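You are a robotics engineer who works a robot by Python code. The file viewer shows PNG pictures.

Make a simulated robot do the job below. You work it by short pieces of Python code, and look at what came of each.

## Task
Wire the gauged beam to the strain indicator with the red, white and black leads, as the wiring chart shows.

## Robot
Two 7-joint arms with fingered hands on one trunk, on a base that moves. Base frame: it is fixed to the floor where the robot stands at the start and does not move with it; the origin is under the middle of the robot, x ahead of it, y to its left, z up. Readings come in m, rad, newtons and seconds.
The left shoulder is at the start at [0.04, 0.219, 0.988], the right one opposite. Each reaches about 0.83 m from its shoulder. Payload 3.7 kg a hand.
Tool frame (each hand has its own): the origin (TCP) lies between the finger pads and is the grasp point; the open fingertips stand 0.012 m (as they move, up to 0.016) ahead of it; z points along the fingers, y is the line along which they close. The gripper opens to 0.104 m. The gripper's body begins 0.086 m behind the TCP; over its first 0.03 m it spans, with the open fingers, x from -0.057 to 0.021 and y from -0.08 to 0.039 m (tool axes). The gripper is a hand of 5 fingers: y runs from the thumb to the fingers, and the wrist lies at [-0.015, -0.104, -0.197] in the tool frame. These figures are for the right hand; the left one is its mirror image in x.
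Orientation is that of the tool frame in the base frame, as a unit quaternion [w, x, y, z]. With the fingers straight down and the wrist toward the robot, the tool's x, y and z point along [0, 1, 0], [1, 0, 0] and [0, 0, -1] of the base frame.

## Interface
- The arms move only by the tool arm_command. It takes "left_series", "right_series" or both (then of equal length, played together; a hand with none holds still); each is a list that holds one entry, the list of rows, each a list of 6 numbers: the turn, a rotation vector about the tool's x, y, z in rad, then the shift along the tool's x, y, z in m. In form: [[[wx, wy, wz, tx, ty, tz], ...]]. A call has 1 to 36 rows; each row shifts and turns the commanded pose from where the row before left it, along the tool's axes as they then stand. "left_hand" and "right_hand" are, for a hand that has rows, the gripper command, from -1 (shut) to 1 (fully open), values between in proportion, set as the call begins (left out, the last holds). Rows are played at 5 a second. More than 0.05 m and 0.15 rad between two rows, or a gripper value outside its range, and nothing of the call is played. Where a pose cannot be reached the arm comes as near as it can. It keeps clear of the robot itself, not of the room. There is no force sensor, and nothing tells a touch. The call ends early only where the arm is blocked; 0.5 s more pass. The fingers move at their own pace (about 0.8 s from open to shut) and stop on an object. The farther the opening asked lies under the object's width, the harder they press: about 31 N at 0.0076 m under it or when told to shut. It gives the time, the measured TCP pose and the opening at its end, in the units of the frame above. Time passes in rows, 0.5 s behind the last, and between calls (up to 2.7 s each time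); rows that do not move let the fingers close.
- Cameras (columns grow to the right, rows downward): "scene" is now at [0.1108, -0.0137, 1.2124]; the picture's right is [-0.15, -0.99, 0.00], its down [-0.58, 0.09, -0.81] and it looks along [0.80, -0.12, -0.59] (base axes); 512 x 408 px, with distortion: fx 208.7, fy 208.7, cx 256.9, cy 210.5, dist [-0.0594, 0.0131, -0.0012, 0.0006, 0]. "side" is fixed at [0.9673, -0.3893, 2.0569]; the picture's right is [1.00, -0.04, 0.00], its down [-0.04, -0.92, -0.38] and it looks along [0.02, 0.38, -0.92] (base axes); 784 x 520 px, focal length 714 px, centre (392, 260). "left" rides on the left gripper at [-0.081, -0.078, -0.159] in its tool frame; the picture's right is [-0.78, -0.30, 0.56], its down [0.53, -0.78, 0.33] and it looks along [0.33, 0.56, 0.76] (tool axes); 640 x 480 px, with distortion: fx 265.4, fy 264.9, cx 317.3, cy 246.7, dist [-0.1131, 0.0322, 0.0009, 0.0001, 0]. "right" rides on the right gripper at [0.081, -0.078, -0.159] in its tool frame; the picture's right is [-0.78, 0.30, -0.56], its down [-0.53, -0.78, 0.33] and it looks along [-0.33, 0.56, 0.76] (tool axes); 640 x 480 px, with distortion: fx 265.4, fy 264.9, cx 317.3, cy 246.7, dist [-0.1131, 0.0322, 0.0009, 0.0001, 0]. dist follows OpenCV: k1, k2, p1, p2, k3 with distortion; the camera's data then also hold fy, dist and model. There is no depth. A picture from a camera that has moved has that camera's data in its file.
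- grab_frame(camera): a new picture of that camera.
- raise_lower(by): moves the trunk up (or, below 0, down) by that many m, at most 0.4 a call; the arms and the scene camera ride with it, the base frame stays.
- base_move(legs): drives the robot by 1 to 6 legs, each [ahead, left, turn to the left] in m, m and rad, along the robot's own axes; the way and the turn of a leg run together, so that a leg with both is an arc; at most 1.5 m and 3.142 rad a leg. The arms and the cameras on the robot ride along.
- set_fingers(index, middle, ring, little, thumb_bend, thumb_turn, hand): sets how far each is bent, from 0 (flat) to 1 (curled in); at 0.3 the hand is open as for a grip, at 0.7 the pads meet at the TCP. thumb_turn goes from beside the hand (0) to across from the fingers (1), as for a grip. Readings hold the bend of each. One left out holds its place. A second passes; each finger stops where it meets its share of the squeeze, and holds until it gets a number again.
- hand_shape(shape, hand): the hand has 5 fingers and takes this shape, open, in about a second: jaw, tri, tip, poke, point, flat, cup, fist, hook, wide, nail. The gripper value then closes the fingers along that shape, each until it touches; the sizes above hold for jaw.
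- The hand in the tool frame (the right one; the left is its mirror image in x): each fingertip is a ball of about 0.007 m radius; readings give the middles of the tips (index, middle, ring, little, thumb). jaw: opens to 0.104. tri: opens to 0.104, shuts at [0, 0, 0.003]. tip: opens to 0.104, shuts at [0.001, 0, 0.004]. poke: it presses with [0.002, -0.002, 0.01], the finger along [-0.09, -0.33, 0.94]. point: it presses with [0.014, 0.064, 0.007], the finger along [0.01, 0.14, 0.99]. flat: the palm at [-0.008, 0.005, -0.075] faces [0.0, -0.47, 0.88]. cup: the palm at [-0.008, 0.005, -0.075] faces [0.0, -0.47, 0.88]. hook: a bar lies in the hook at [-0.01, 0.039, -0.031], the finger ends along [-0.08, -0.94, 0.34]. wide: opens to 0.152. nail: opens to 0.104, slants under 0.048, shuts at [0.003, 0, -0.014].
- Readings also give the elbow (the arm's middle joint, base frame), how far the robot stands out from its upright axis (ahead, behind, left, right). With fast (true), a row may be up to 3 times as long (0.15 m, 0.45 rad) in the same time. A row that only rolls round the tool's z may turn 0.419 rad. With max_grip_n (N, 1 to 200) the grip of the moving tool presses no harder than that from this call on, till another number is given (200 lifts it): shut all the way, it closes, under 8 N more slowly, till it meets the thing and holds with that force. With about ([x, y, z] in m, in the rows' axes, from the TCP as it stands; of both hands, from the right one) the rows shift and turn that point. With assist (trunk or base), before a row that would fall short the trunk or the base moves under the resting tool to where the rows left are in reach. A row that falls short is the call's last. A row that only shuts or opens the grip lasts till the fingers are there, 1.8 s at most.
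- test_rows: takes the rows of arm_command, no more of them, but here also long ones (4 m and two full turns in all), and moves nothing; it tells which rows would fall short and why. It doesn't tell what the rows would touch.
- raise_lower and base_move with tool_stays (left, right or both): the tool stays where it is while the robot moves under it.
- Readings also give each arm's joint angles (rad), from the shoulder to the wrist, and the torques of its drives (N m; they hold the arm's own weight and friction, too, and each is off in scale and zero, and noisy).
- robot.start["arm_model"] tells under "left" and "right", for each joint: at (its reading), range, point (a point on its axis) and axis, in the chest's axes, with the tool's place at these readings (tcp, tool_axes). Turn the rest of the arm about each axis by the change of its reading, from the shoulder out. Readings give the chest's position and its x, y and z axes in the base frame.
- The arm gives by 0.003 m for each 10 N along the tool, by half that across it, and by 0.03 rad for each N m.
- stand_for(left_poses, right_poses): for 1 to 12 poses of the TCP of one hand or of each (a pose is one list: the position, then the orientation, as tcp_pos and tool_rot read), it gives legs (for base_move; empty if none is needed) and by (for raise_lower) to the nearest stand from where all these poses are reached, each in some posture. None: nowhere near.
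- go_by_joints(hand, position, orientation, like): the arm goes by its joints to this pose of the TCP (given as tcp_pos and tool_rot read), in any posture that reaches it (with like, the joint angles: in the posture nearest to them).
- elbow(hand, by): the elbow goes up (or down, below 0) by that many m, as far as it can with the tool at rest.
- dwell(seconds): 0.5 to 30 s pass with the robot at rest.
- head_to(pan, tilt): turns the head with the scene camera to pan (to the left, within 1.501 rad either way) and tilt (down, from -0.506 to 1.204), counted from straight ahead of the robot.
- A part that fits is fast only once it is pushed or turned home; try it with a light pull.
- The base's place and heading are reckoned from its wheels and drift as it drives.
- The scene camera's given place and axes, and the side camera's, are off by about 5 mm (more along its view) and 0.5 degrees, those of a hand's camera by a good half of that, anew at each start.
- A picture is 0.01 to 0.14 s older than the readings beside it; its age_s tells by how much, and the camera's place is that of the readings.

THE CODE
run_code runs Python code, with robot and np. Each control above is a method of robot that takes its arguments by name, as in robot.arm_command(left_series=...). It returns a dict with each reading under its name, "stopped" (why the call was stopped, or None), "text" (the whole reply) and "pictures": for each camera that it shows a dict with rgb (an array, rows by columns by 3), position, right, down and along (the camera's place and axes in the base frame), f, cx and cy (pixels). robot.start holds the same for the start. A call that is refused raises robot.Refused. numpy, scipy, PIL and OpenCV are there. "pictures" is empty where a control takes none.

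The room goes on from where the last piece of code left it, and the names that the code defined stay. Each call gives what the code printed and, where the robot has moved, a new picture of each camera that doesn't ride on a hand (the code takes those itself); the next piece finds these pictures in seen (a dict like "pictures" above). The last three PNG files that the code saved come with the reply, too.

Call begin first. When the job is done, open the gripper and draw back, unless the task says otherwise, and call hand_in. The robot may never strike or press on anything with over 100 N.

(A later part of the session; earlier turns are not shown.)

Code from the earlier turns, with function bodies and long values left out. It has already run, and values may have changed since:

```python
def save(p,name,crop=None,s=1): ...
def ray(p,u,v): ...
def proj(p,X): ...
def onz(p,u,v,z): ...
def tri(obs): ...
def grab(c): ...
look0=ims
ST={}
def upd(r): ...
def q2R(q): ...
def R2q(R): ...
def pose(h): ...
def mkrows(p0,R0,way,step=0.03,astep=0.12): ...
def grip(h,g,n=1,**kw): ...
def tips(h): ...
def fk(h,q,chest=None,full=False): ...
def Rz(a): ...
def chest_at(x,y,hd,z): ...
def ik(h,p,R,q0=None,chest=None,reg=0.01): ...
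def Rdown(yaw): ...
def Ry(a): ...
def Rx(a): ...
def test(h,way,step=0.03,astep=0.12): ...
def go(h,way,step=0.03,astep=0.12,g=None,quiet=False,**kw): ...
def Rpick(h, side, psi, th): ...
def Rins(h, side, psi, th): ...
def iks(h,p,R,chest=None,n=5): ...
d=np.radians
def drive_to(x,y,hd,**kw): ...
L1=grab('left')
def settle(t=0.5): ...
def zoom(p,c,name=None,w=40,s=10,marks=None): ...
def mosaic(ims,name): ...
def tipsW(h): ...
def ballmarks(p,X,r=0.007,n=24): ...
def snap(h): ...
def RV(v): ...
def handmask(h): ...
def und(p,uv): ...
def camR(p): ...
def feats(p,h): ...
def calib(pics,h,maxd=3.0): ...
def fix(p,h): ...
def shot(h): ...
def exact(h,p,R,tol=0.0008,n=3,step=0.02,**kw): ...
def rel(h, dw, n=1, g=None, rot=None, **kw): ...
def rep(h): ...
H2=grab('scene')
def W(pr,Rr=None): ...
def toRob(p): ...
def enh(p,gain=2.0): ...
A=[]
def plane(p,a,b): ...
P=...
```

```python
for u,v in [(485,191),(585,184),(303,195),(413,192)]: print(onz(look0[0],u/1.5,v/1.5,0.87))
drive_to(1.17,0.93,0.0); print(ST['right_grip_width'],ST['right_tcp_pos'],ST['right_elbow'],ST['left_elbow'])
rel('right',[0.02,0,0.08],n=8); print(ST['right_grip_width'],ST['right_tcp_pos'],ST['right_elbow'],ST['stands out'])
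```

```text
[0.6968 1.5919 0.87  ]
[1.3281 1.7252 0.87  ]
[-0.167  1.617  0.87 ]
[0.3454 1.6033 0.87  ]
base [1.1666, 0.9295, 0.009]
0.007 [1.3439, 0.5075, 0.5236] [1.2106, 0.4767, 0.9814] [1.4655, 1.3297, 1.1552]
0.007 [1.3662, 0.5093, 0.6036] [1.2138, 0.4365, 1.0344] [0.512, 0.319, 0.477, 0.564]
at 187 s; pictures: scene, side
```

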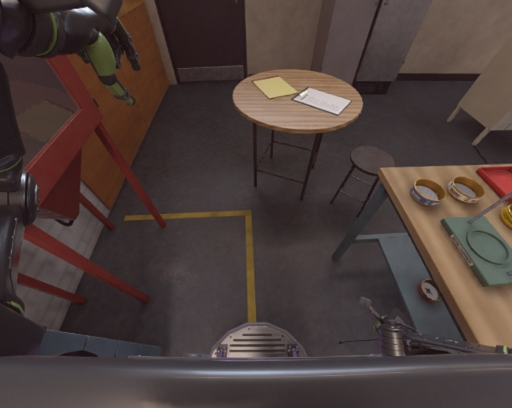

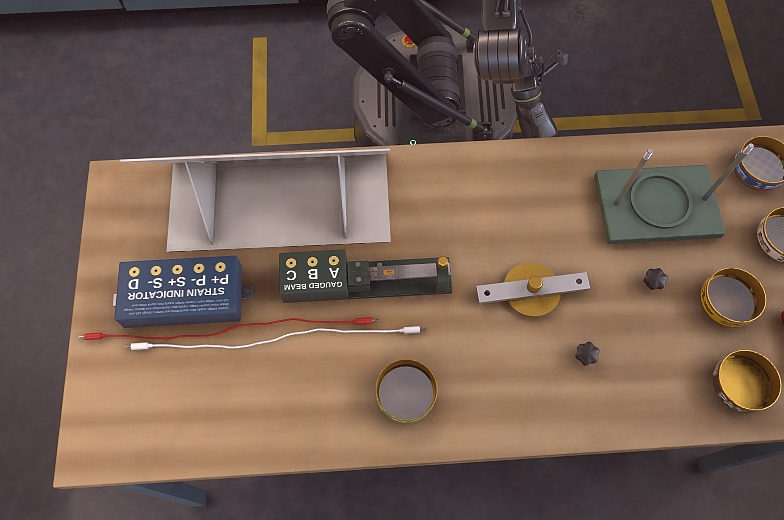

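```python
drive_to(1.15,0.97,0.0)
drive_to(0.05,0.95,0.0); print(ST['right_grip_width'])
R2=shot('right'); zoom(enh(R2,1.5),(315,292),'a.png',w=40,s=6); save(R2,'r.png',s=1.5)
```

```text
base [1.152, 0.9701, 0.001]
base [0.0404, 0.9423, 0.004]
0.007
at 198 s; pictures: scene, side, a.png, r.png
```

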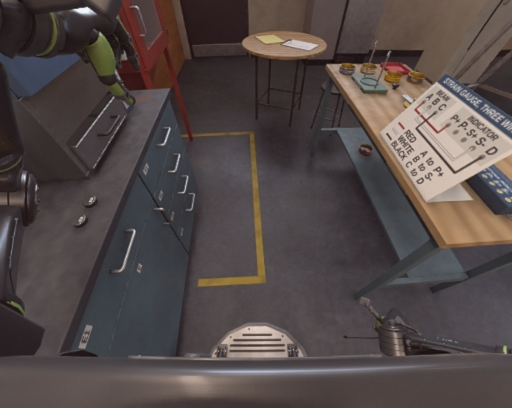

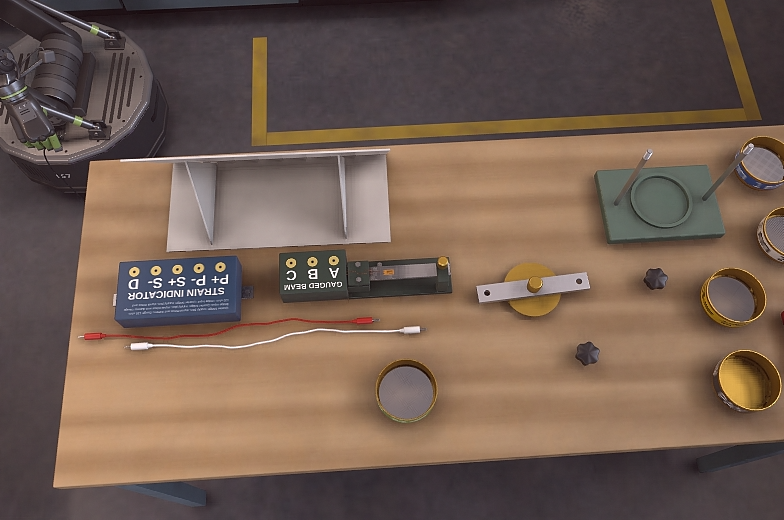

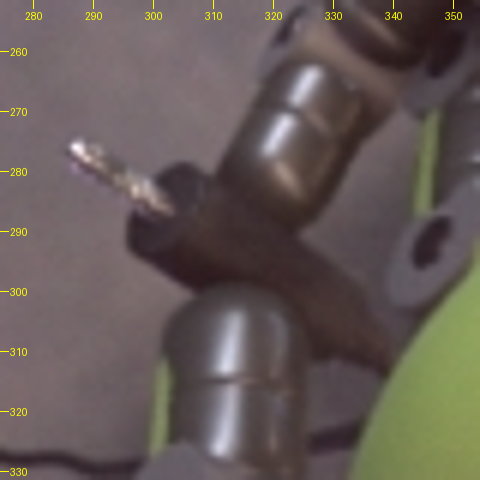

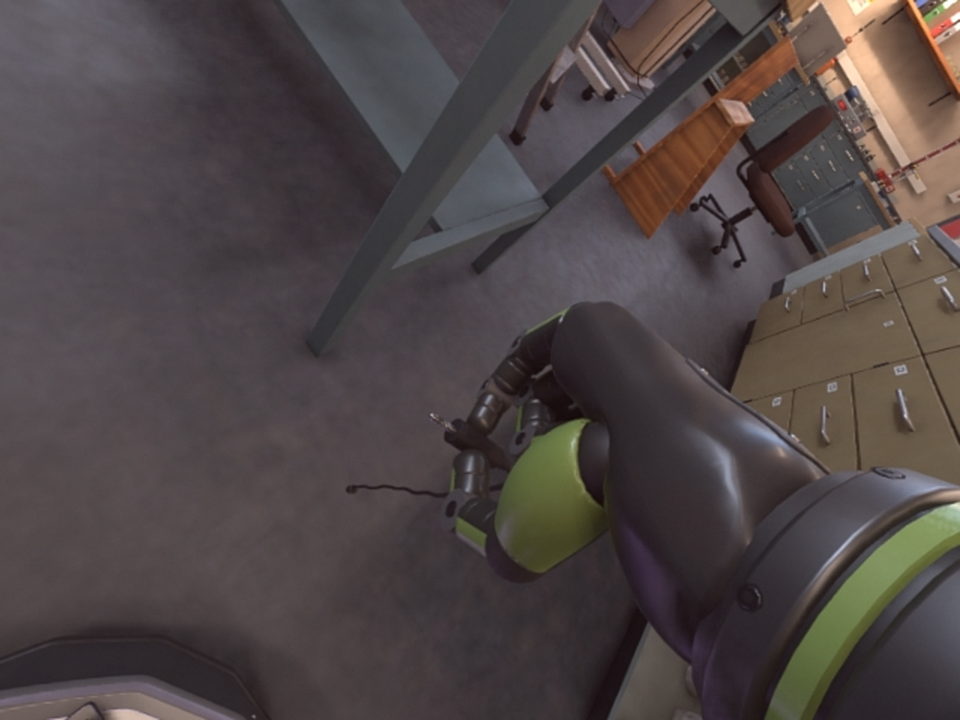

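```python
drive_to(0.03,0.1,0.0); print(ST['right_grip_width'])
drive_to(0.05,-0.66,0.0); print(ST['right_grip_width'])
upd(robot.head_to(pan=0.0,tilt=0.8))
H4=grab('scene'); save(H4,'a.png',s=2.5)
```

```text
base [0.0312, 0.0968, 0.002]
0.0071
base [0.0521, -0.6706, 0.012]
0.0071
at 256 s; pictures: scene, side, a.png
```

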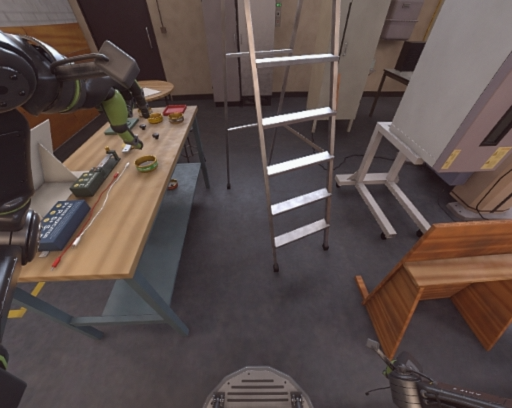

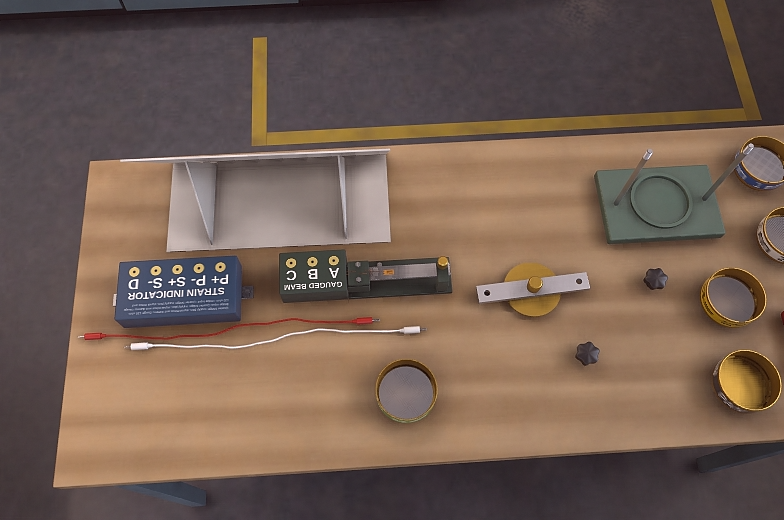

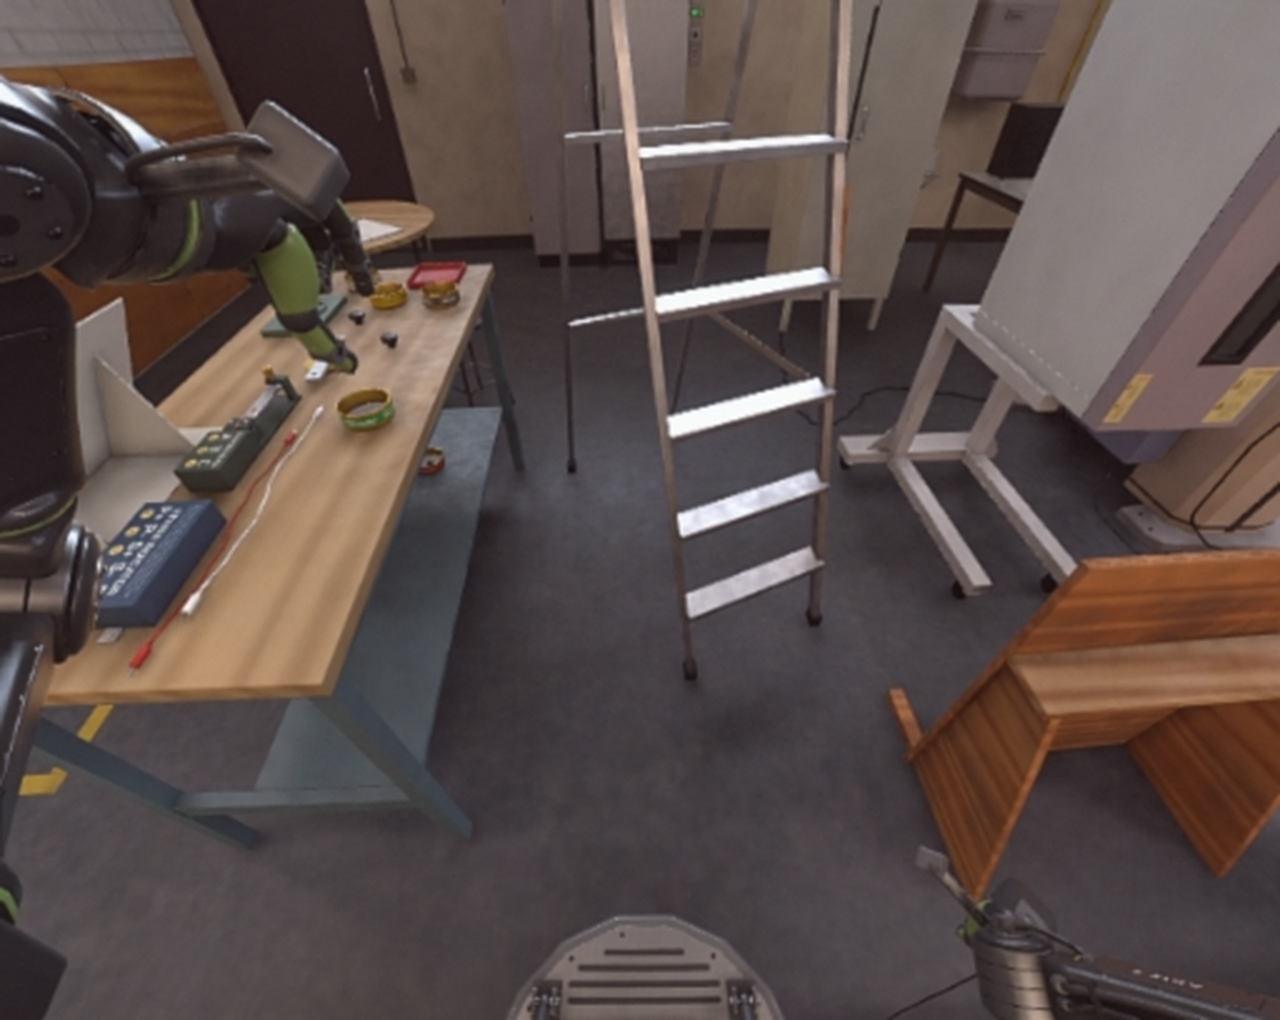

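```python
print('corner',onz(H4,329/2.5,684/2.5,0.8225),'redplug',onz(H4,142/2.5,655/2.5,0.828),'whiteplug',onz(H4,192/2.5,603/2.5,0.828))
print('ladder',onz(H4,690/2.5,677/2.5,0),onz(H4,815/2.5,625/2.5,0),'wood',onz(H4,980/2.5,897/2.5,0),onz(H4,895/2.5,695/2.5,0),'leg',onz(H4,468/2.5,835/2.5,0))
print(ST['text'])
```

```text
corner [ 0.4459 -0.2806  0.8225] redplug [ 0.4737 -0.0156  0.828 ] whiteplug [ 0.5571 -0.033   0.828 ]
ladder [ 0.9004 -0.8001  0.    ] [ 1.0847 -1.2083  0.    ] wood [ 0.346 -1.439  0.   ] [ 0.845  -1.3927  0.    ] leg [ 0.4668 -0.2421  0.    ]
time: 255.1
left_tcp_pos: [0.5198, -0.4631, 1.2494]
left_tool_rot: [0.15, 0.685, 0.695, 0.156]
left_grip_width: 0.051
left_shape: tip
left_bend: [0.49, 0.93, 0.95, 0.96, 0.51, 1.0]
left_fingertips: [[-0.0001, 0.0335, 0.0046], [0.009, -0.0045, -0.0465], [0.0245, -0.0077, -0.0558], [0.0361, -0.0077, -0.0618], [-0.0005, -0.0344, 0.0031]]
left_joint angles: [1.342, 0.648, -0.476, 2.204, 0.773, -2.012, 0.801]
left_joint torques: [13.59, 0.93, 4.63, -1.29, -0.82, 0.4, 0.21]
left_elbow: [0.3439, -0.2663, 1.1584]
right_tcp_pos: [0.2543, -1.0887, 0.6019]
right_tool_rot: [-0.002, 0.967, 0.257, 0.001]
right_grip_width: 0.0071
right_shape: nail
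right_bend: [0.75, 1.0, 1.0, 1.0, 0.5, 1.0]
right_fingertips: [[0.0045, 0.009, -0.0141], [-0.0093, -0.0021, -0.0575], [-0.0246, -0.0042, -0.0641], [-0.037, -0.0054, -0.069], [0.0014, -0.0133, -0.0138]]
right_joint angles: [-0.023, 1.091, -1.244, 1.745, -0.161, -1.175, 2.513]
right_joint torques: [2.17, 8.0, 1.43, 1.32, -0.3, -0.88, -0.06]
right_elbow: [0.1039, -1.1634, 1.0333]
trunk travel left (down, up): [-0.435, 0.037]
robot x, y, heading: [0.0521, -0.6705, 0.012]
stands out: [0.512, 0.319, 0.477, 0.564]
chest position: [0.0534, -0.6733, 1.1968]
chest axes: [[0.9999, 0.013, -0.0009], [-0.013, 0.9999, 0.0007], [0.0009, -0.0007, 1.0]]
head pan, tilt: [0.002, 0.803]
at 256 s; pictures: none, as the robot has not moved
```

```python
for pr in ([0.45,-0.2,1.37],[0.5,-0.25,1.37],[0.42,-0.1,1.37]):
  for yaw in (0,30,60):
    for tilt in (0,20,35):
        p,R=W(pr,Rdown(d(yaw))@Rx(-d(tilt)))
        q,e=ik('right',p,R,q0=np.array([1.8,1.0,-1.1,1.8,0.8,-1.6,1.0]))
        if e<0.01: print(pr,yaw,tilt,q.round(2),toRob(fk('right',q,None,True)[2][3]), R[:,2])
```

```text
[0.45, -0.2, 1.37] 0 0 [ 2.17  0.63 -1.12  1.47  1.48 -1.99  0.81] [ 0.256  -0.3952  1.3536] [ 0.  0. -1.]
[0.45, -0.2, 1.37] 0 20 [ 2.05  0.75 -0.97  1.83  1.25 -1.88  0.91] [ 0.2513 -0.4263  1.3186] [ 0.342   0.0041 -0.9397]
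[0.45, -0.2, 1.37] 0 35 [ 2.    0.86 -0.97  2.07  1.08 -1.74  1.01] [ 0.236  -0.4512  1.2981] [ 0.5735  0.0069 -0.8192]
[0.45, -0.2, 1.37] 30 0 [ 2.    0.62 -0.85  1.38  1.56 -1.96  0.32] [ 0.2772 -0.3948  1.3197] [ 0.  0. -1.]
[0.45, -0.2, 1.37] 30 20 [ 1.88  0.84 -0.78  1.72  1.54 -1.63  0.41] [ 0.2468 -0.4494  1.2788] [ 0.2941  0.1746 -0.9397]
[0.45, -0.2, 1.37] 30 35 [ 1.77  1.02 -0.75  1.94  1.49 -1.32  0.48] [ 0.2113 -0.4853  1.2465] [ 0.4933  0.2927 -0.8192]
[0.45, -0.2, 1.37] 60 0 [ 1.96  0.57 -0.77  1.18  1.75 -1.99 -0.17] [ 0.2886 -0.3823  1.314 ] [ 0.  0. -1.]
[0.45, -0.2, 1.37] 60 20 [ 1.73  0.72 -0.54  1.44  1.79 -1.73 -0.11] [ 0.2799 -0.423   1.2534] [ 0.1674  0.2982 -0.9397]
[0.45, -0.2, 1.37] 60 35 [ 1.51  0.8  -0.35  1.61  1.81 -1.5  -0.11] [ 0.268  -0.4436  1.2017] [ 0.2808  0.5001 -0.8192]
[0.5, -0.25, 1.37] 0 0 [ 2.06  0.62 -0.99  1.27  1.28 -1.99  0.56] [ 0.2724 -0.3915  1.3328] [ 0.  0. -1.]
[0.5, -0.25, 1.37] 0 20 [ 1.99  0.81 -0.98  1.67  1.19 -1.75  0.71] [ 0.2469 -0.44    1.3009] [ 0.342   0.0041 -0.9397]
[0.5, -0.25, 1.37] 0 35 [ 1.92  0.94 -0.97  1.93  1.05 -1.56  0.83] [ 0.2241 -0.4692  1.2755] [ 0.5735  0.0069 -0.8192]
[0.5, -0.25, 1.37] 30 0 [ 2.    0.61 -0.86  1.13  1.46 -1.94  0.06] [ 0.2789 -0.3922  1.3199] [ 0.  0. -1.]
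[0.5, -0.25, 1.37] 30 20 [ 1.84  0.84 -0.77  1.5   1.51 -1.61  0.18] [ 0.2494 -0.4498  1.2703] [ 0.2941  0.1746 -0.9397]
[0.5, -0.25, 1.37] 30 35 [ 1.69  1.02 -0.71  1.73  1.52 -1.28  0.24] [ 0.2147 -0.4851  1.234 ] [ 0.4933  0.2927 -0.8192]
[0.5, -0.25, 1.37] 60 0 [ 2.04  0.54 -0.88  0.83  1.68 -1.99 -0.48] [ 0.2844 -0.3728  1.3338] [ 0.  0. -1.]
[0.5, -0.25, 1.37] 60 20 [ 1.77  0.68 -0.54  1.13  1.72 -1.8  -0.36] [ 0.2845 -0.4136  1.2651] [ 0.1674  0.2982 -0.9397]
[0.5, -0.25, 1.37] 60 35 [ 1.56  0.76 -0.35  1.31  1.79 -1.59 -0.34] [ 0.276  -0.4346  1.2125] [ 0.2808  0.5001 -0.8192]
[0.42, -0.1, 1.37] 0 0 [ 2.23  0.44 -1.16  1.5   1.55 -1.99  1.06] [ 0.2687 -0.3396  1.3842] [ 0.  0. -1.]
[0.42, -0.1, 1.37] 0 20 [ 2.12  0.49 -1.01  1.84  1.26 -1.98  1.17] [ 0.2799 -0.3574  1.3561] [ 0.342   0.0041 -0.9397]
[0.42, -0.1, 1.37] 0 35 [ 2.09  0.55 -1.03  2.07  1.05 -1.93  1.25] [ 0.2774 -0.3736  1.3447] [ 0.5735  0.0069 -0.8192]
[0.42, -0.1, 1.37] 30 0 [ 2.04  0.45 -0.88  1.48  1.57 -1.94  0.59] [ 0.2956 -0.3461  1.3399] [ 0.  0. -1.]
[0.42, -0.1, 1.37] 30 20 [ 1.97  0.65 -0.85  1.83  1.47 -1.65  0.71] [ 0.2767 -0.4016  1.3105] [ 0.2941  0.1746 -0.9397]
[0.42, -0.1, 1.37] 30 35 [ 1.89  0.79 -0.84  2.06  1.33 -1.42  0.81] [ 0.257  -0.4378  1.2838] [ 0.4933  0.2927 -0.8192]
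[0.42, -0.1, 1.37] 60 0 [ 1.94  0.41 -0.74  1.34  1.72 -1.93  0.1 ] [ 0.311  -0.3364  1.318 ] [ 0.  0. -1.]
[0.42, -0.1, 1.37] 60 20 [ 1.77  0.6  -0.63  1.63  1.74 -1.61  0.16] [ 0.2998 -0.3916  1.267 ] [ 0.1674  0.2982 -0.9397]
[0.42, -0.1, 1.37] 60 35 [ 1.59  0.72 -0.52  1.82  1.71 -1.34  0.17] [ 0.2851 -0.4233  1.2204] [ 0.2808  0.5001 -0.8192]
at 256 s; pictures: none, as the robot has not moved
```

```python
upd(robot.raise_lower(by=0.025))
way=[W([0.38,-0.35,0.8],Rdown(d(-30))),W([0.48,-0.22,1.08],Rdown(0)@Rx(-d(5))),W([0.48,-0.2,1.37],Rdown(d(10))@Rx(-d(12)))]
test('right',way)
A=[]
for w in way:
    go('right',[w],step=0.015,astep=0.05); print(ST['right_grip_width']); A.append(shot('right'))
mosaic([zoom(enh(p,1.3),(315,292),w=40,s=6) for p in A],'a.png'); save(A[-1],'r.png',s=1.5)
```

```text
every row is in reach
right fingertips at the last pose, as now bent (base frame): [[0.537, -0.859, 1.386], [0.52, -0.876, 1.426], [0.519, -0.892, 1.432], [0.519, -0.904, 1.437], [0.516, -0.864, 1.383]]
right at [ 0.4348 -1.0149  0.802 ] err [-0.0015  0.001   0.002 ] 0.004 q [0.433, 1.236, -1.117, 2.107, 0.244, -1.201, 1.686] elbow [0.1577, -1.183, 1.1152]
0.0066
right at [ 0.5349 -0.883   1.079 ] err [ 0.0002  0.0017 -0.001 ] 0.002 q [1.134, 0.949, -0.883, 2.18, 0.89, -1.606, 0.986] elbow [0.282, -1.1347, 1.1508]
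0.0066
right at [ 0.5338 -0.8646  1.3699] err [-0.0007  0.0001 -0.0001] 0.007 q [1.962, 0.749, -0.953, 1.691, 1.354, -1.796, 0.696] elbow [0.3195, -1.0911, 1.3271]
0.0066
at 276 s; pictures: scene, side, a.png, r.png
```

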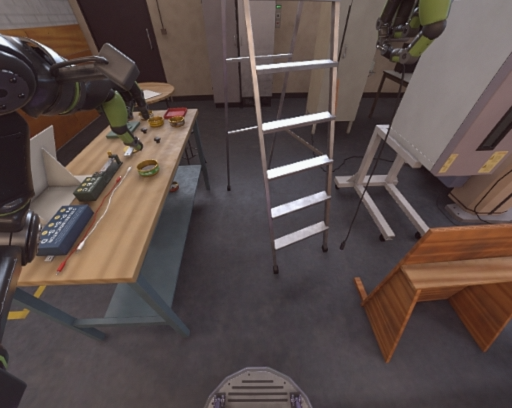

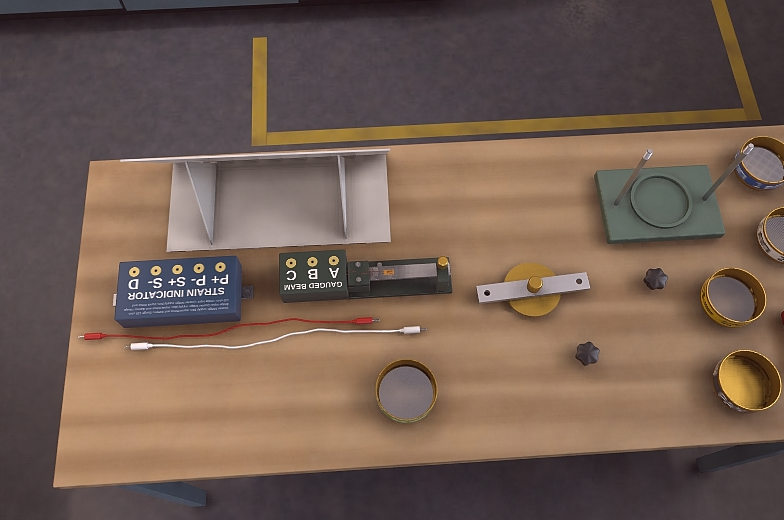

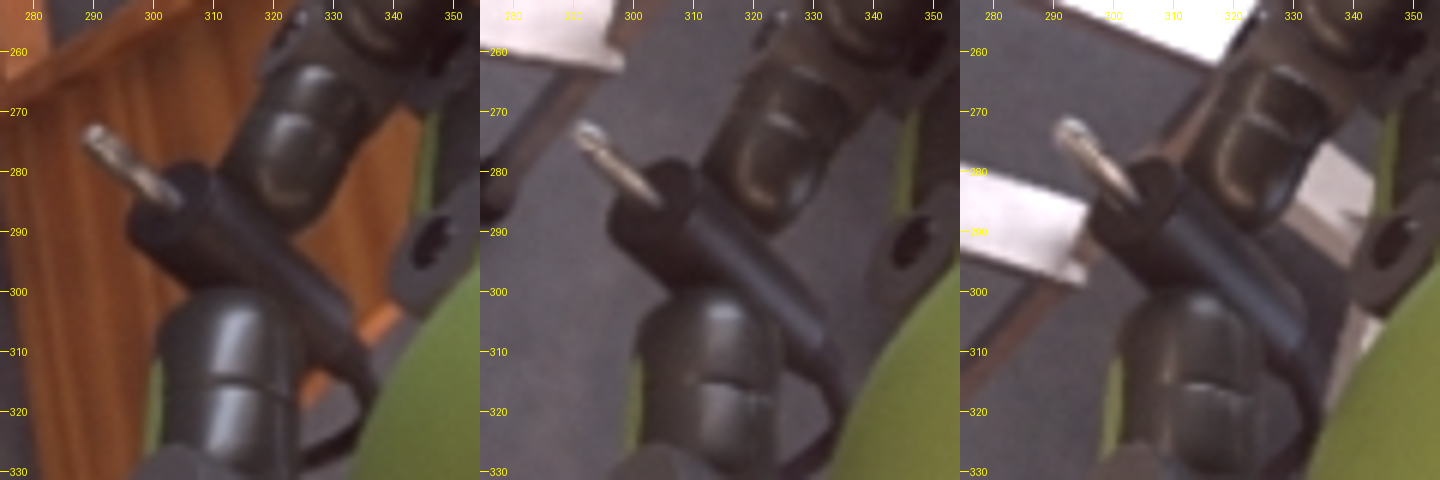

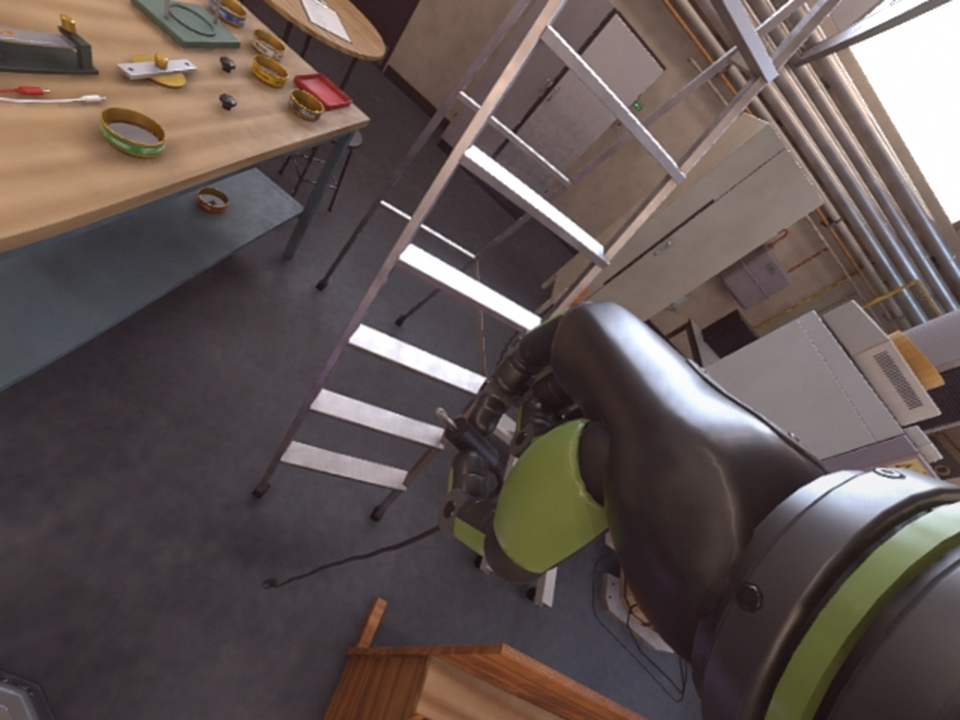

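```python
drive_to(0.25,-0.66,np.pi/2); print(ST['right_grip_width'])
drive_to(0.56,-0.63,np.pi/2); print(ST['right_grip_width'],ST['right_tcp_pos'])
R2=shot('right'); zoom(enh(R2,1.3),(315,292),'b.png',w=40,s=6); save(R2,'r.png',s=1.5)
H4=grab('scene'); save(H4,'a.png',s=2.5)
```

```text
base [0.2521, -0.6623, 1.596]
0.007
base [0.5555, -0.6281, 1.567]
0.007 [0.7605, -0.1509, 1.3702]
at 289 s; pictures: scene, side, b.png, r.png, a.png
```

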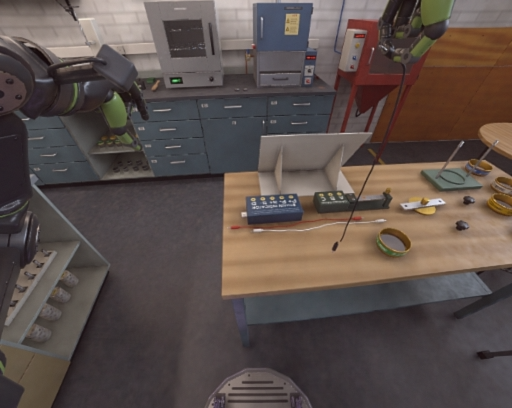

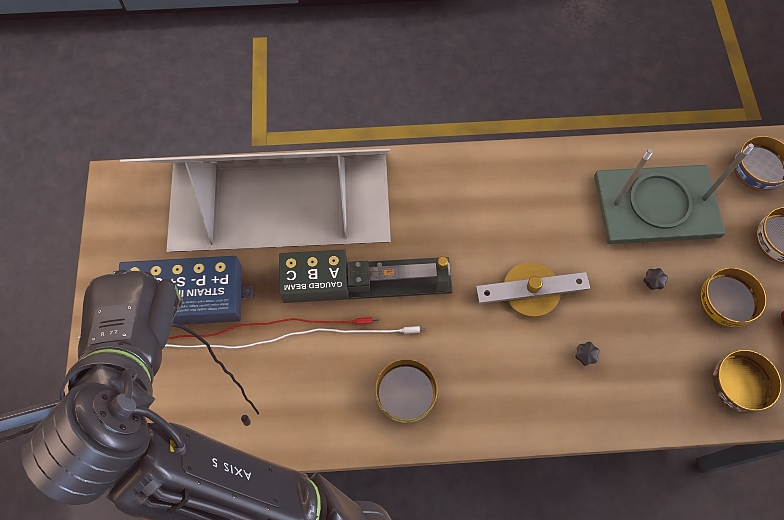

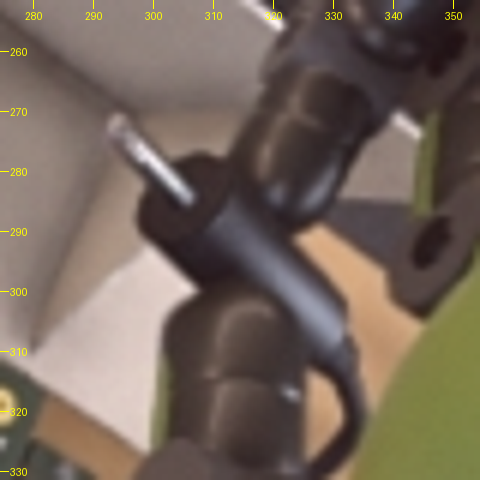

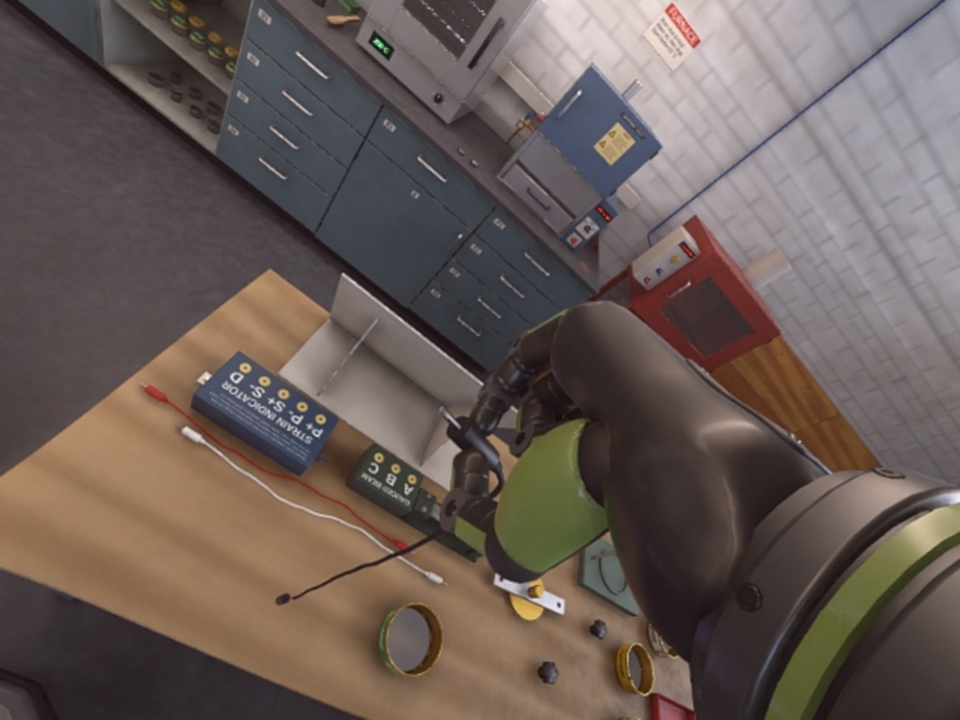

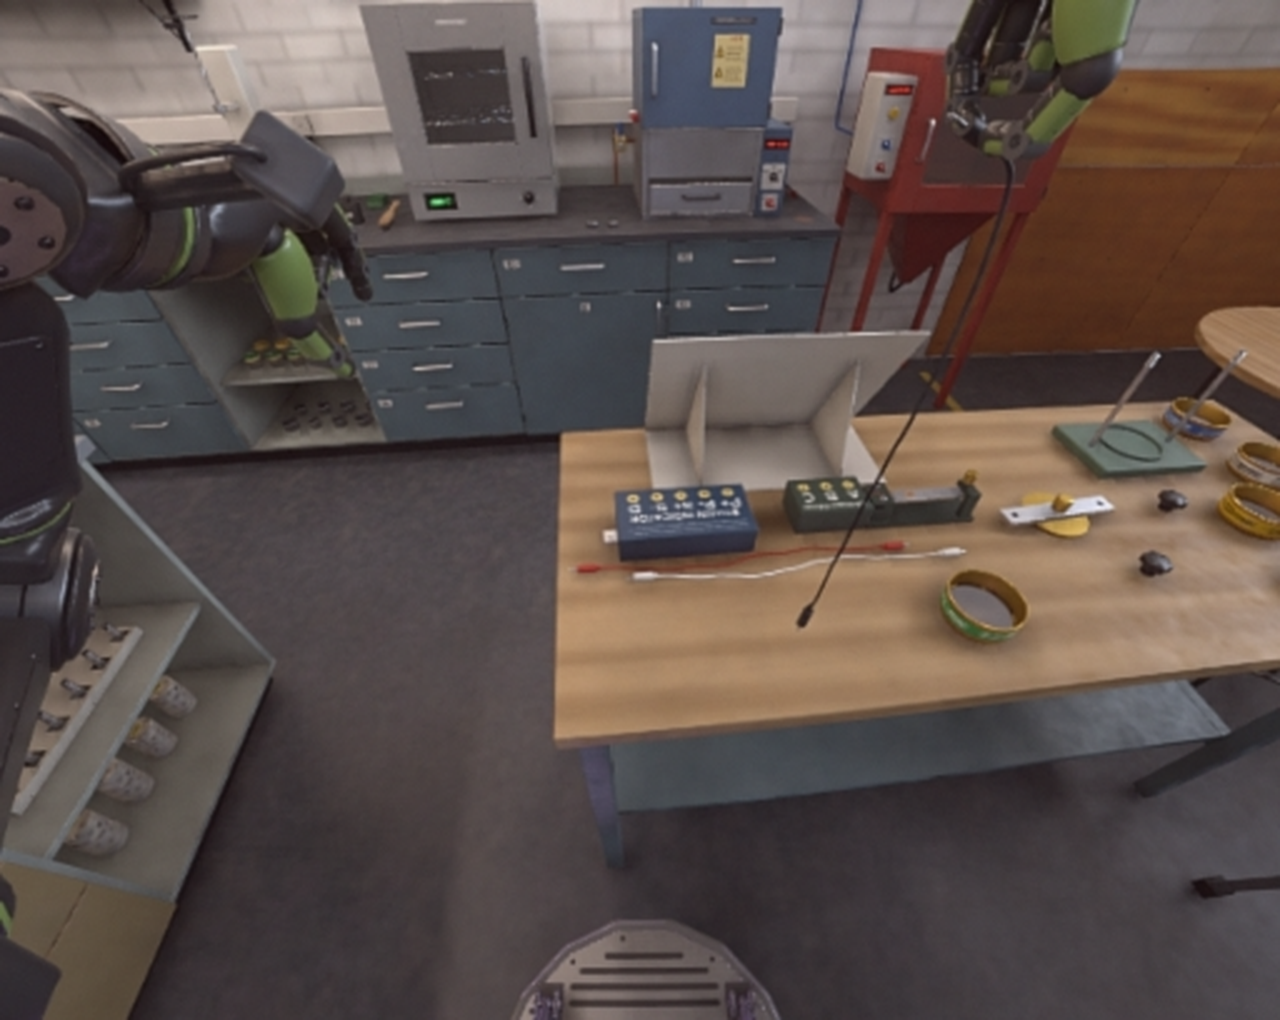

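```python
for n,(u,v,z) in dict(corner=(557,740,0.8225),edge=(1270,660,0.8225),r1=(588,569,0.828),w1=(644,576,0.828),r2=(892,546,0.828),w2=(952,552,0.828),sieve=(982,600,0.85),D=(633,499,0.876),A=(849,484,0.876),ladder=(1207,887,0),leg=(613,862,0)).items():
    print(n,onz(H4,u/2.5,v/2.5,z))
print('hang',tri([(H4,802/2.5,625/2.5),(R2,278/1.5,601/1.5)]))
print(ST['right_joint angles'],ST['chest position'])
```

```text
corner [ 0.4584 -0.2831  0.8225]
edge [ 1.4183 -0.1907  0.8225]
r1 [ 0.4777 -0.0279  0.828 ]
w1 [ 0.5614 -0.0412  0.828 ]
r2 [0.9517 0.0172 0.828 ]
w2 [1.0439 0.0041 0.828 ]
sieve [ 1.0329 -0.104   0.85  ]
D [0.5444 0.0737 0.876 ]
A [0.8946 0.1095 0.876 ]
ladder [ 1.9018 -0.3387  0.    ]
leg [ 0.4884 -0.2576  0.    ]
hang (array([ 0.7949, -0.1446,  0.8437]), [0.0235, 0.0235])
[1.96, 0.752, -0.951, 1.695, 1.354, -1.796, 0.696] [0.5608, -0.626, 1.2233]
at 289 s; pictures: none, as the robot has not moved
```

```python
ZT=0.8225
p,R=pose('right'); 
Rl=Rdown(d(95))
way=[([0.59,-0.125,1.37],R)]
go('right',way,step=0.012); settle(2)
R2=shot('right');H4=grab('scene')
go('right',[([0.60,-0.125,1.32],R),([0.65,-0.12,1.27],R)],step=0.012)
save(grab('scene'),'a.png',(150,100,450,330),4); print(ST['right_grip_width'])
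```

```text
right at [ 0.5898 -0.1245  1.3686] err [-0.0002  0.0005 -0.0014] 0.002 q [2.016, 0.312, -1.075, 1.496, 1.206, -1.768, 0.918] elbow [0.8597, -0.3155, 1.3646]
right at [ 0.6509 -0.1222  1.2715] err [ 0.0009 -0.0022  0.0015] 0.002 q [1.799, 0.576, -1.098, 1.841, 1.154, -1.674, 0.979] elbow [0.9354, -0.3252, 1.2973]
0.0062
at 301 s; pictures: scene, side, a.png
```

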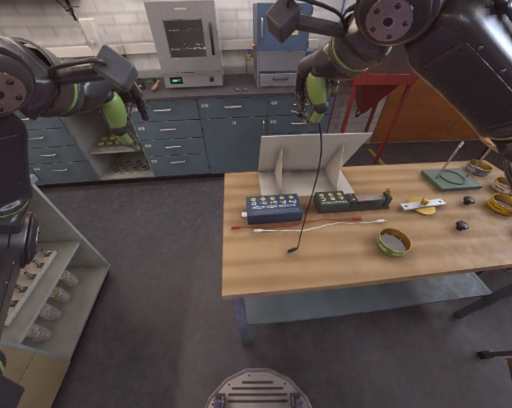

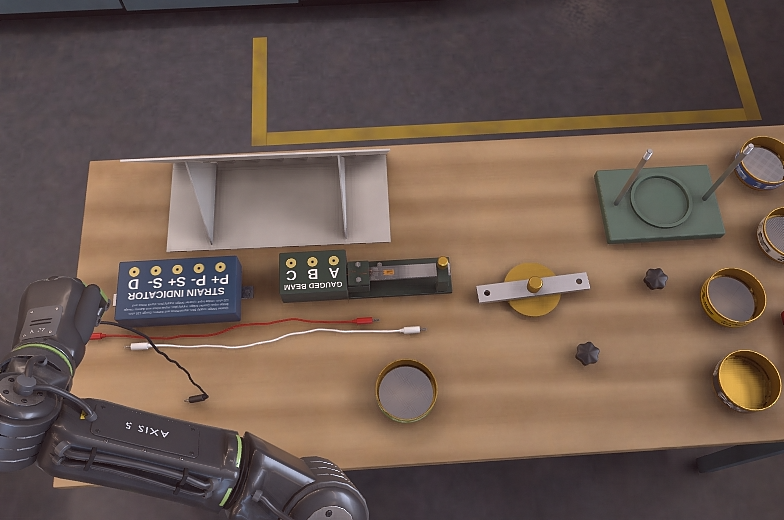

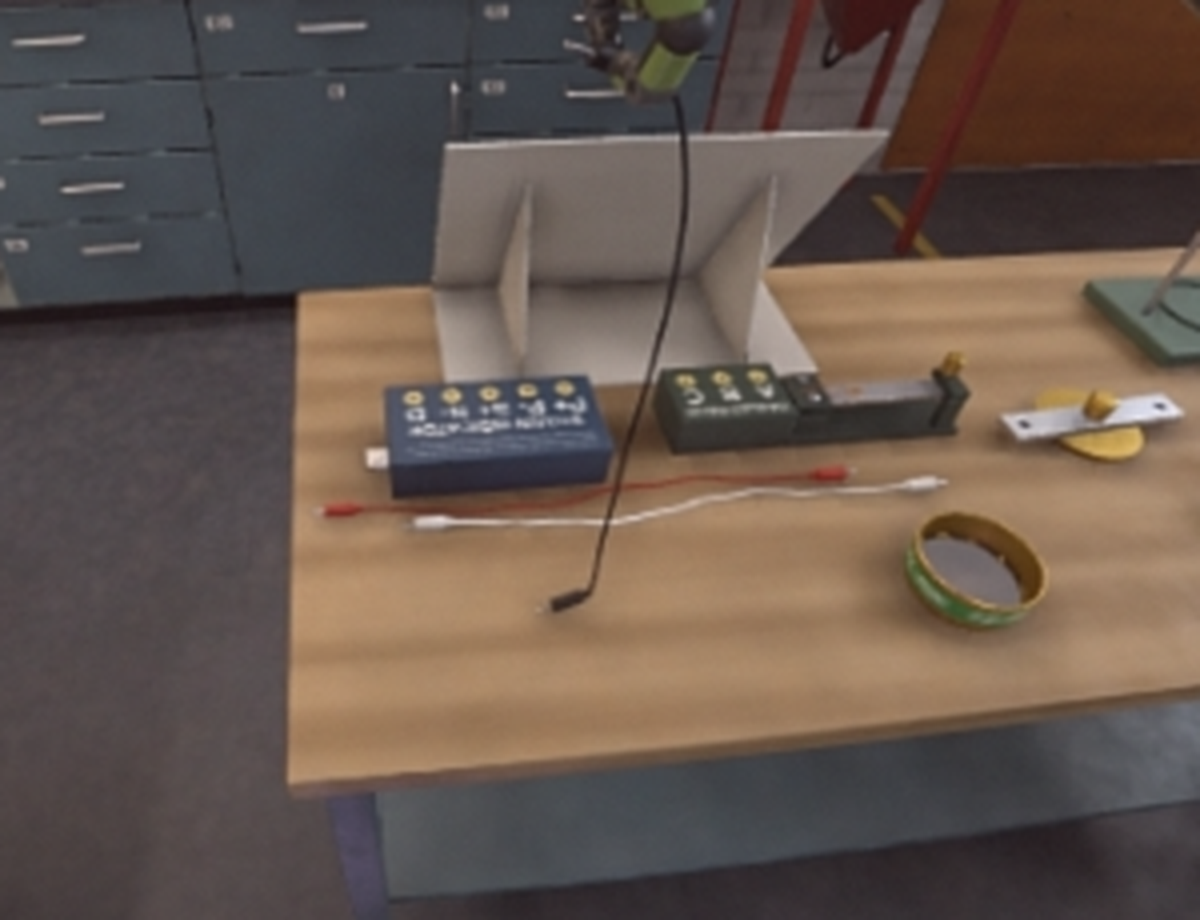

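```python
go('right',[([0.80,-0.10,1.11],Rdown(d(95))@Rx(-d(6))),([0.83,-0.14,1.04],Rl),([0.78,-0.175,0.97],Rl),([0.68,-0.185,0.88],Rl)],step=0.012,astep=0.05)
print(ST['right_grip_width'])
R2=shot('right'); save(R2,'r.png',s=1.5)
```

```text
right at [ 0.6779 -0.1852  0.879 ] err [-0.0021 -0.0002 -0.001 ] 0.002 q [0.993, 0.752, -1.429, 2.091, 0.461, -1.349, 1.302] elbow [0.9833, -0.3812, 1.0941]
0.0058
at 313 s; pictures: scene, side, r.png
```

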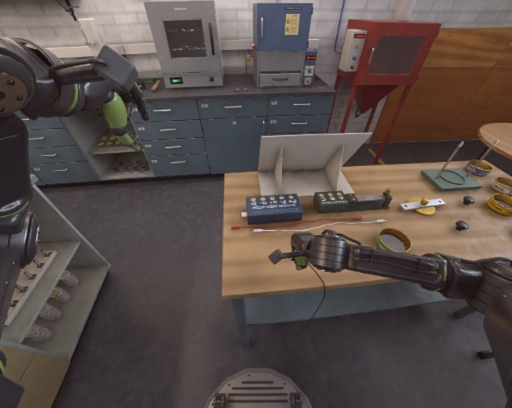

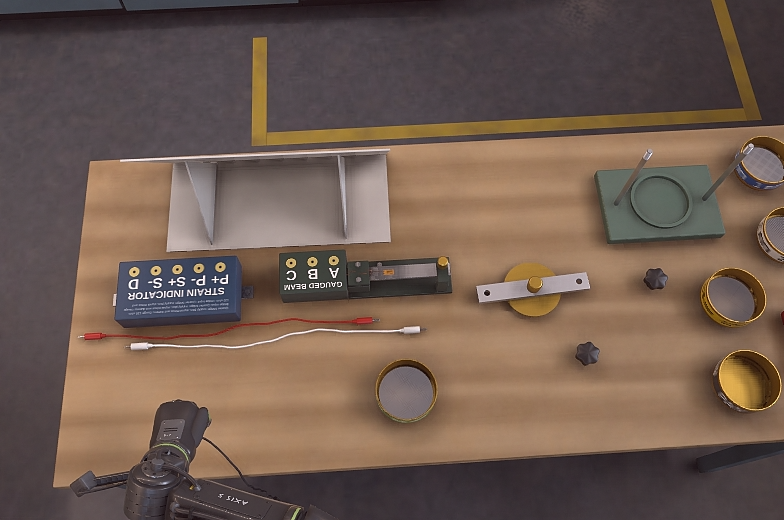

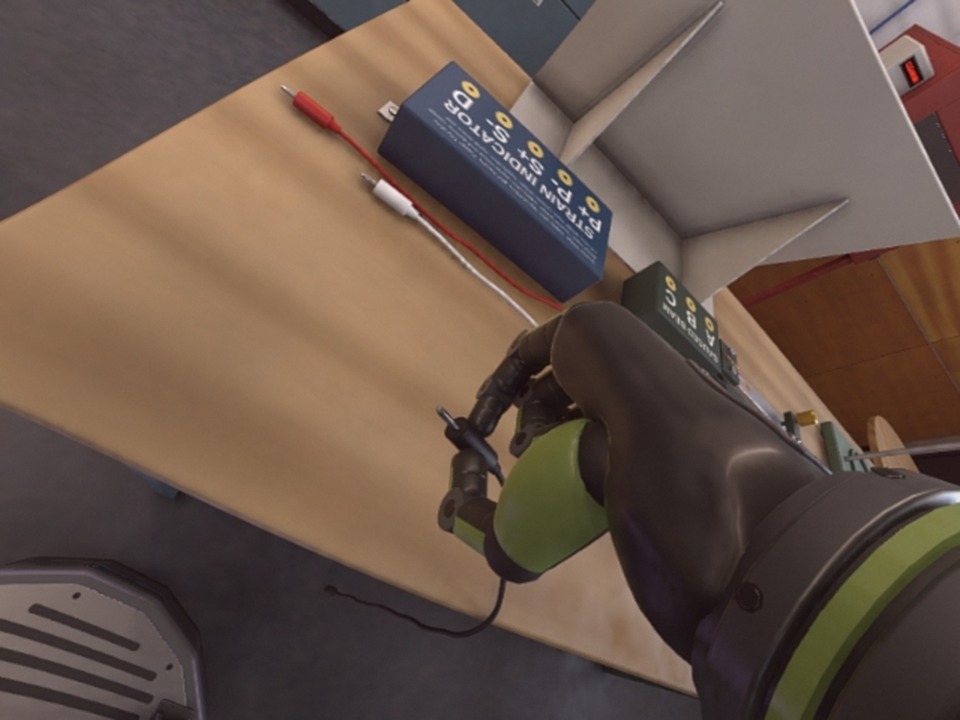

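```python
Rh=Rdown(d(100))@Rx(-d(12))
way=[([0.70,-0.22,0.95],Rl),([0.72,-0.235,1.15],Rh),([0.74,-0.22,1.37],Rh)]
test('right',way)
go('right',way,step=0.012,astep=0.05); print(ST['right_grip_width'])
R2=shot('right'); save(R2,'r.png',s=1.5)
```

```text
every row is in reach
right fingertips at the last pose, as now bent (base frame): [[0.735, -0.214, 1.386], [0.751, -0.233, 1.426], [0.767, -0.233, 1.432], [0.779, -0.233, 1.437], [0.739, -0.236, 1.383]]
right at [ 0.7416 -0.2203  1.3707] err [ 0.0016 -0.0003  0.0007] 0.004 q [2.108, 0.824, -1.031, 1.892, 1.531, -1.815, 0.894] elbow [1.0, -0.4001, 1.35]
0.0067
at 324 s; pictures: scene, side, r.png
```

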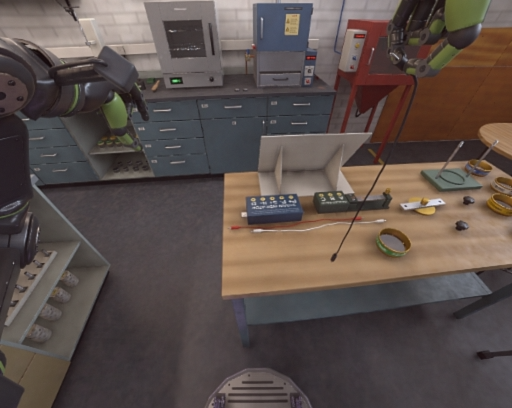

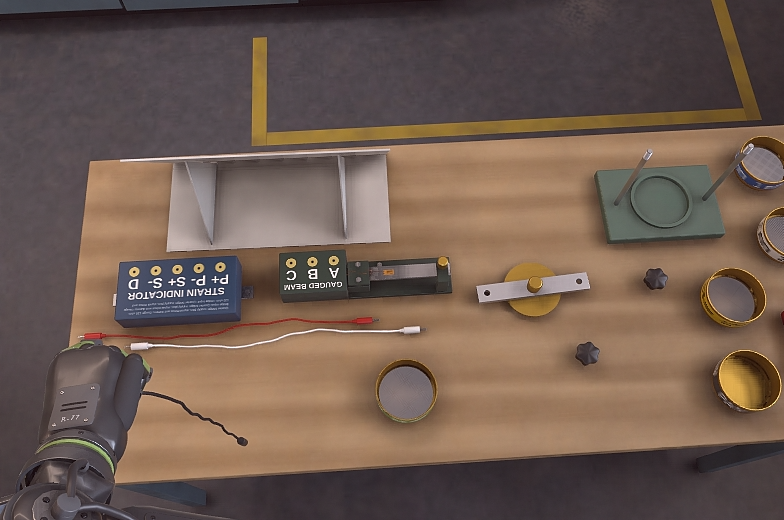

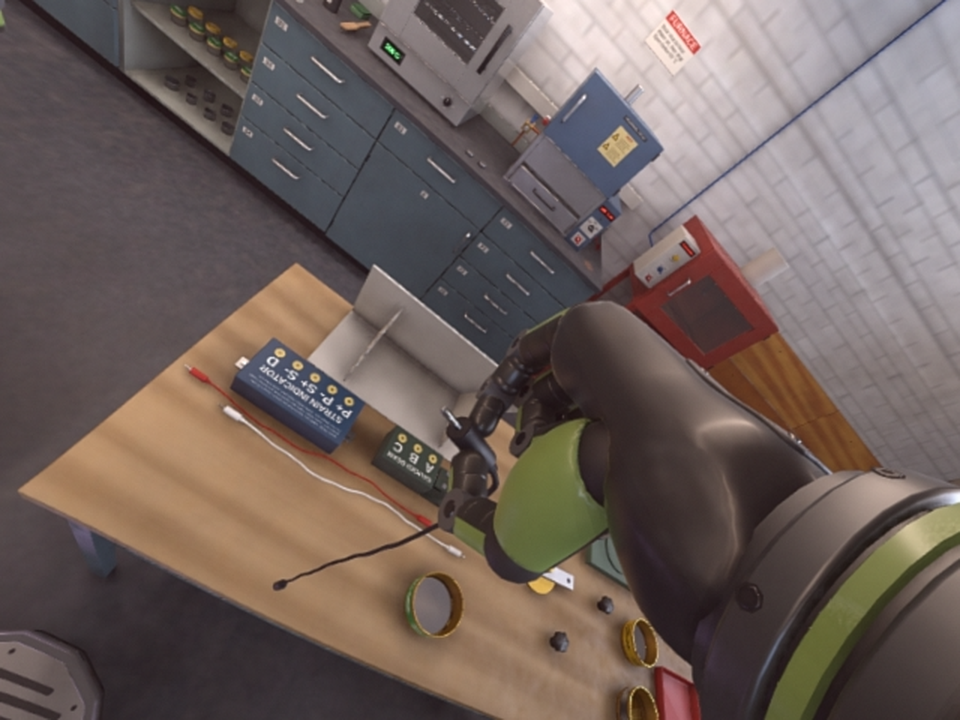

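```python
go('right',[([0.92,-0.055,1.37],Rh)],step=0.012); settle(3)
go('right',[([0.915,-0.057,1.32],Rh),([0.85,-0.065,1.265],Rh),([0.72,-0.08,1.15],Rdown(d(97))@Rx(-d(5)))],step=0.012,astep=0.05); print(ST['right_grip_width'])
save(grab('scene'),'a.png',(150,100,450,330),4)
```

```text
right at [ 0.9185 -0.0559  1.3687] err [-0.0015 -0.0009 -0.0013] 0.007 q [1.998, 0.85, -1.098, 1.145, 1.391, -1.557, 0.115] elbow [1.0045, -0.3916, 1.324]
right at [ 0.7201 -0.0787  1.1511] err [0.0001 0.0013 0.0011] 0.005 q [1.641, 0.773, -1.279, 1.827, 1.119, -1.429, 0.906] elbow [0.9848, -0.3505, 1.2448]
0.0064
at 341 s; pictures: scene, side, a.png
```

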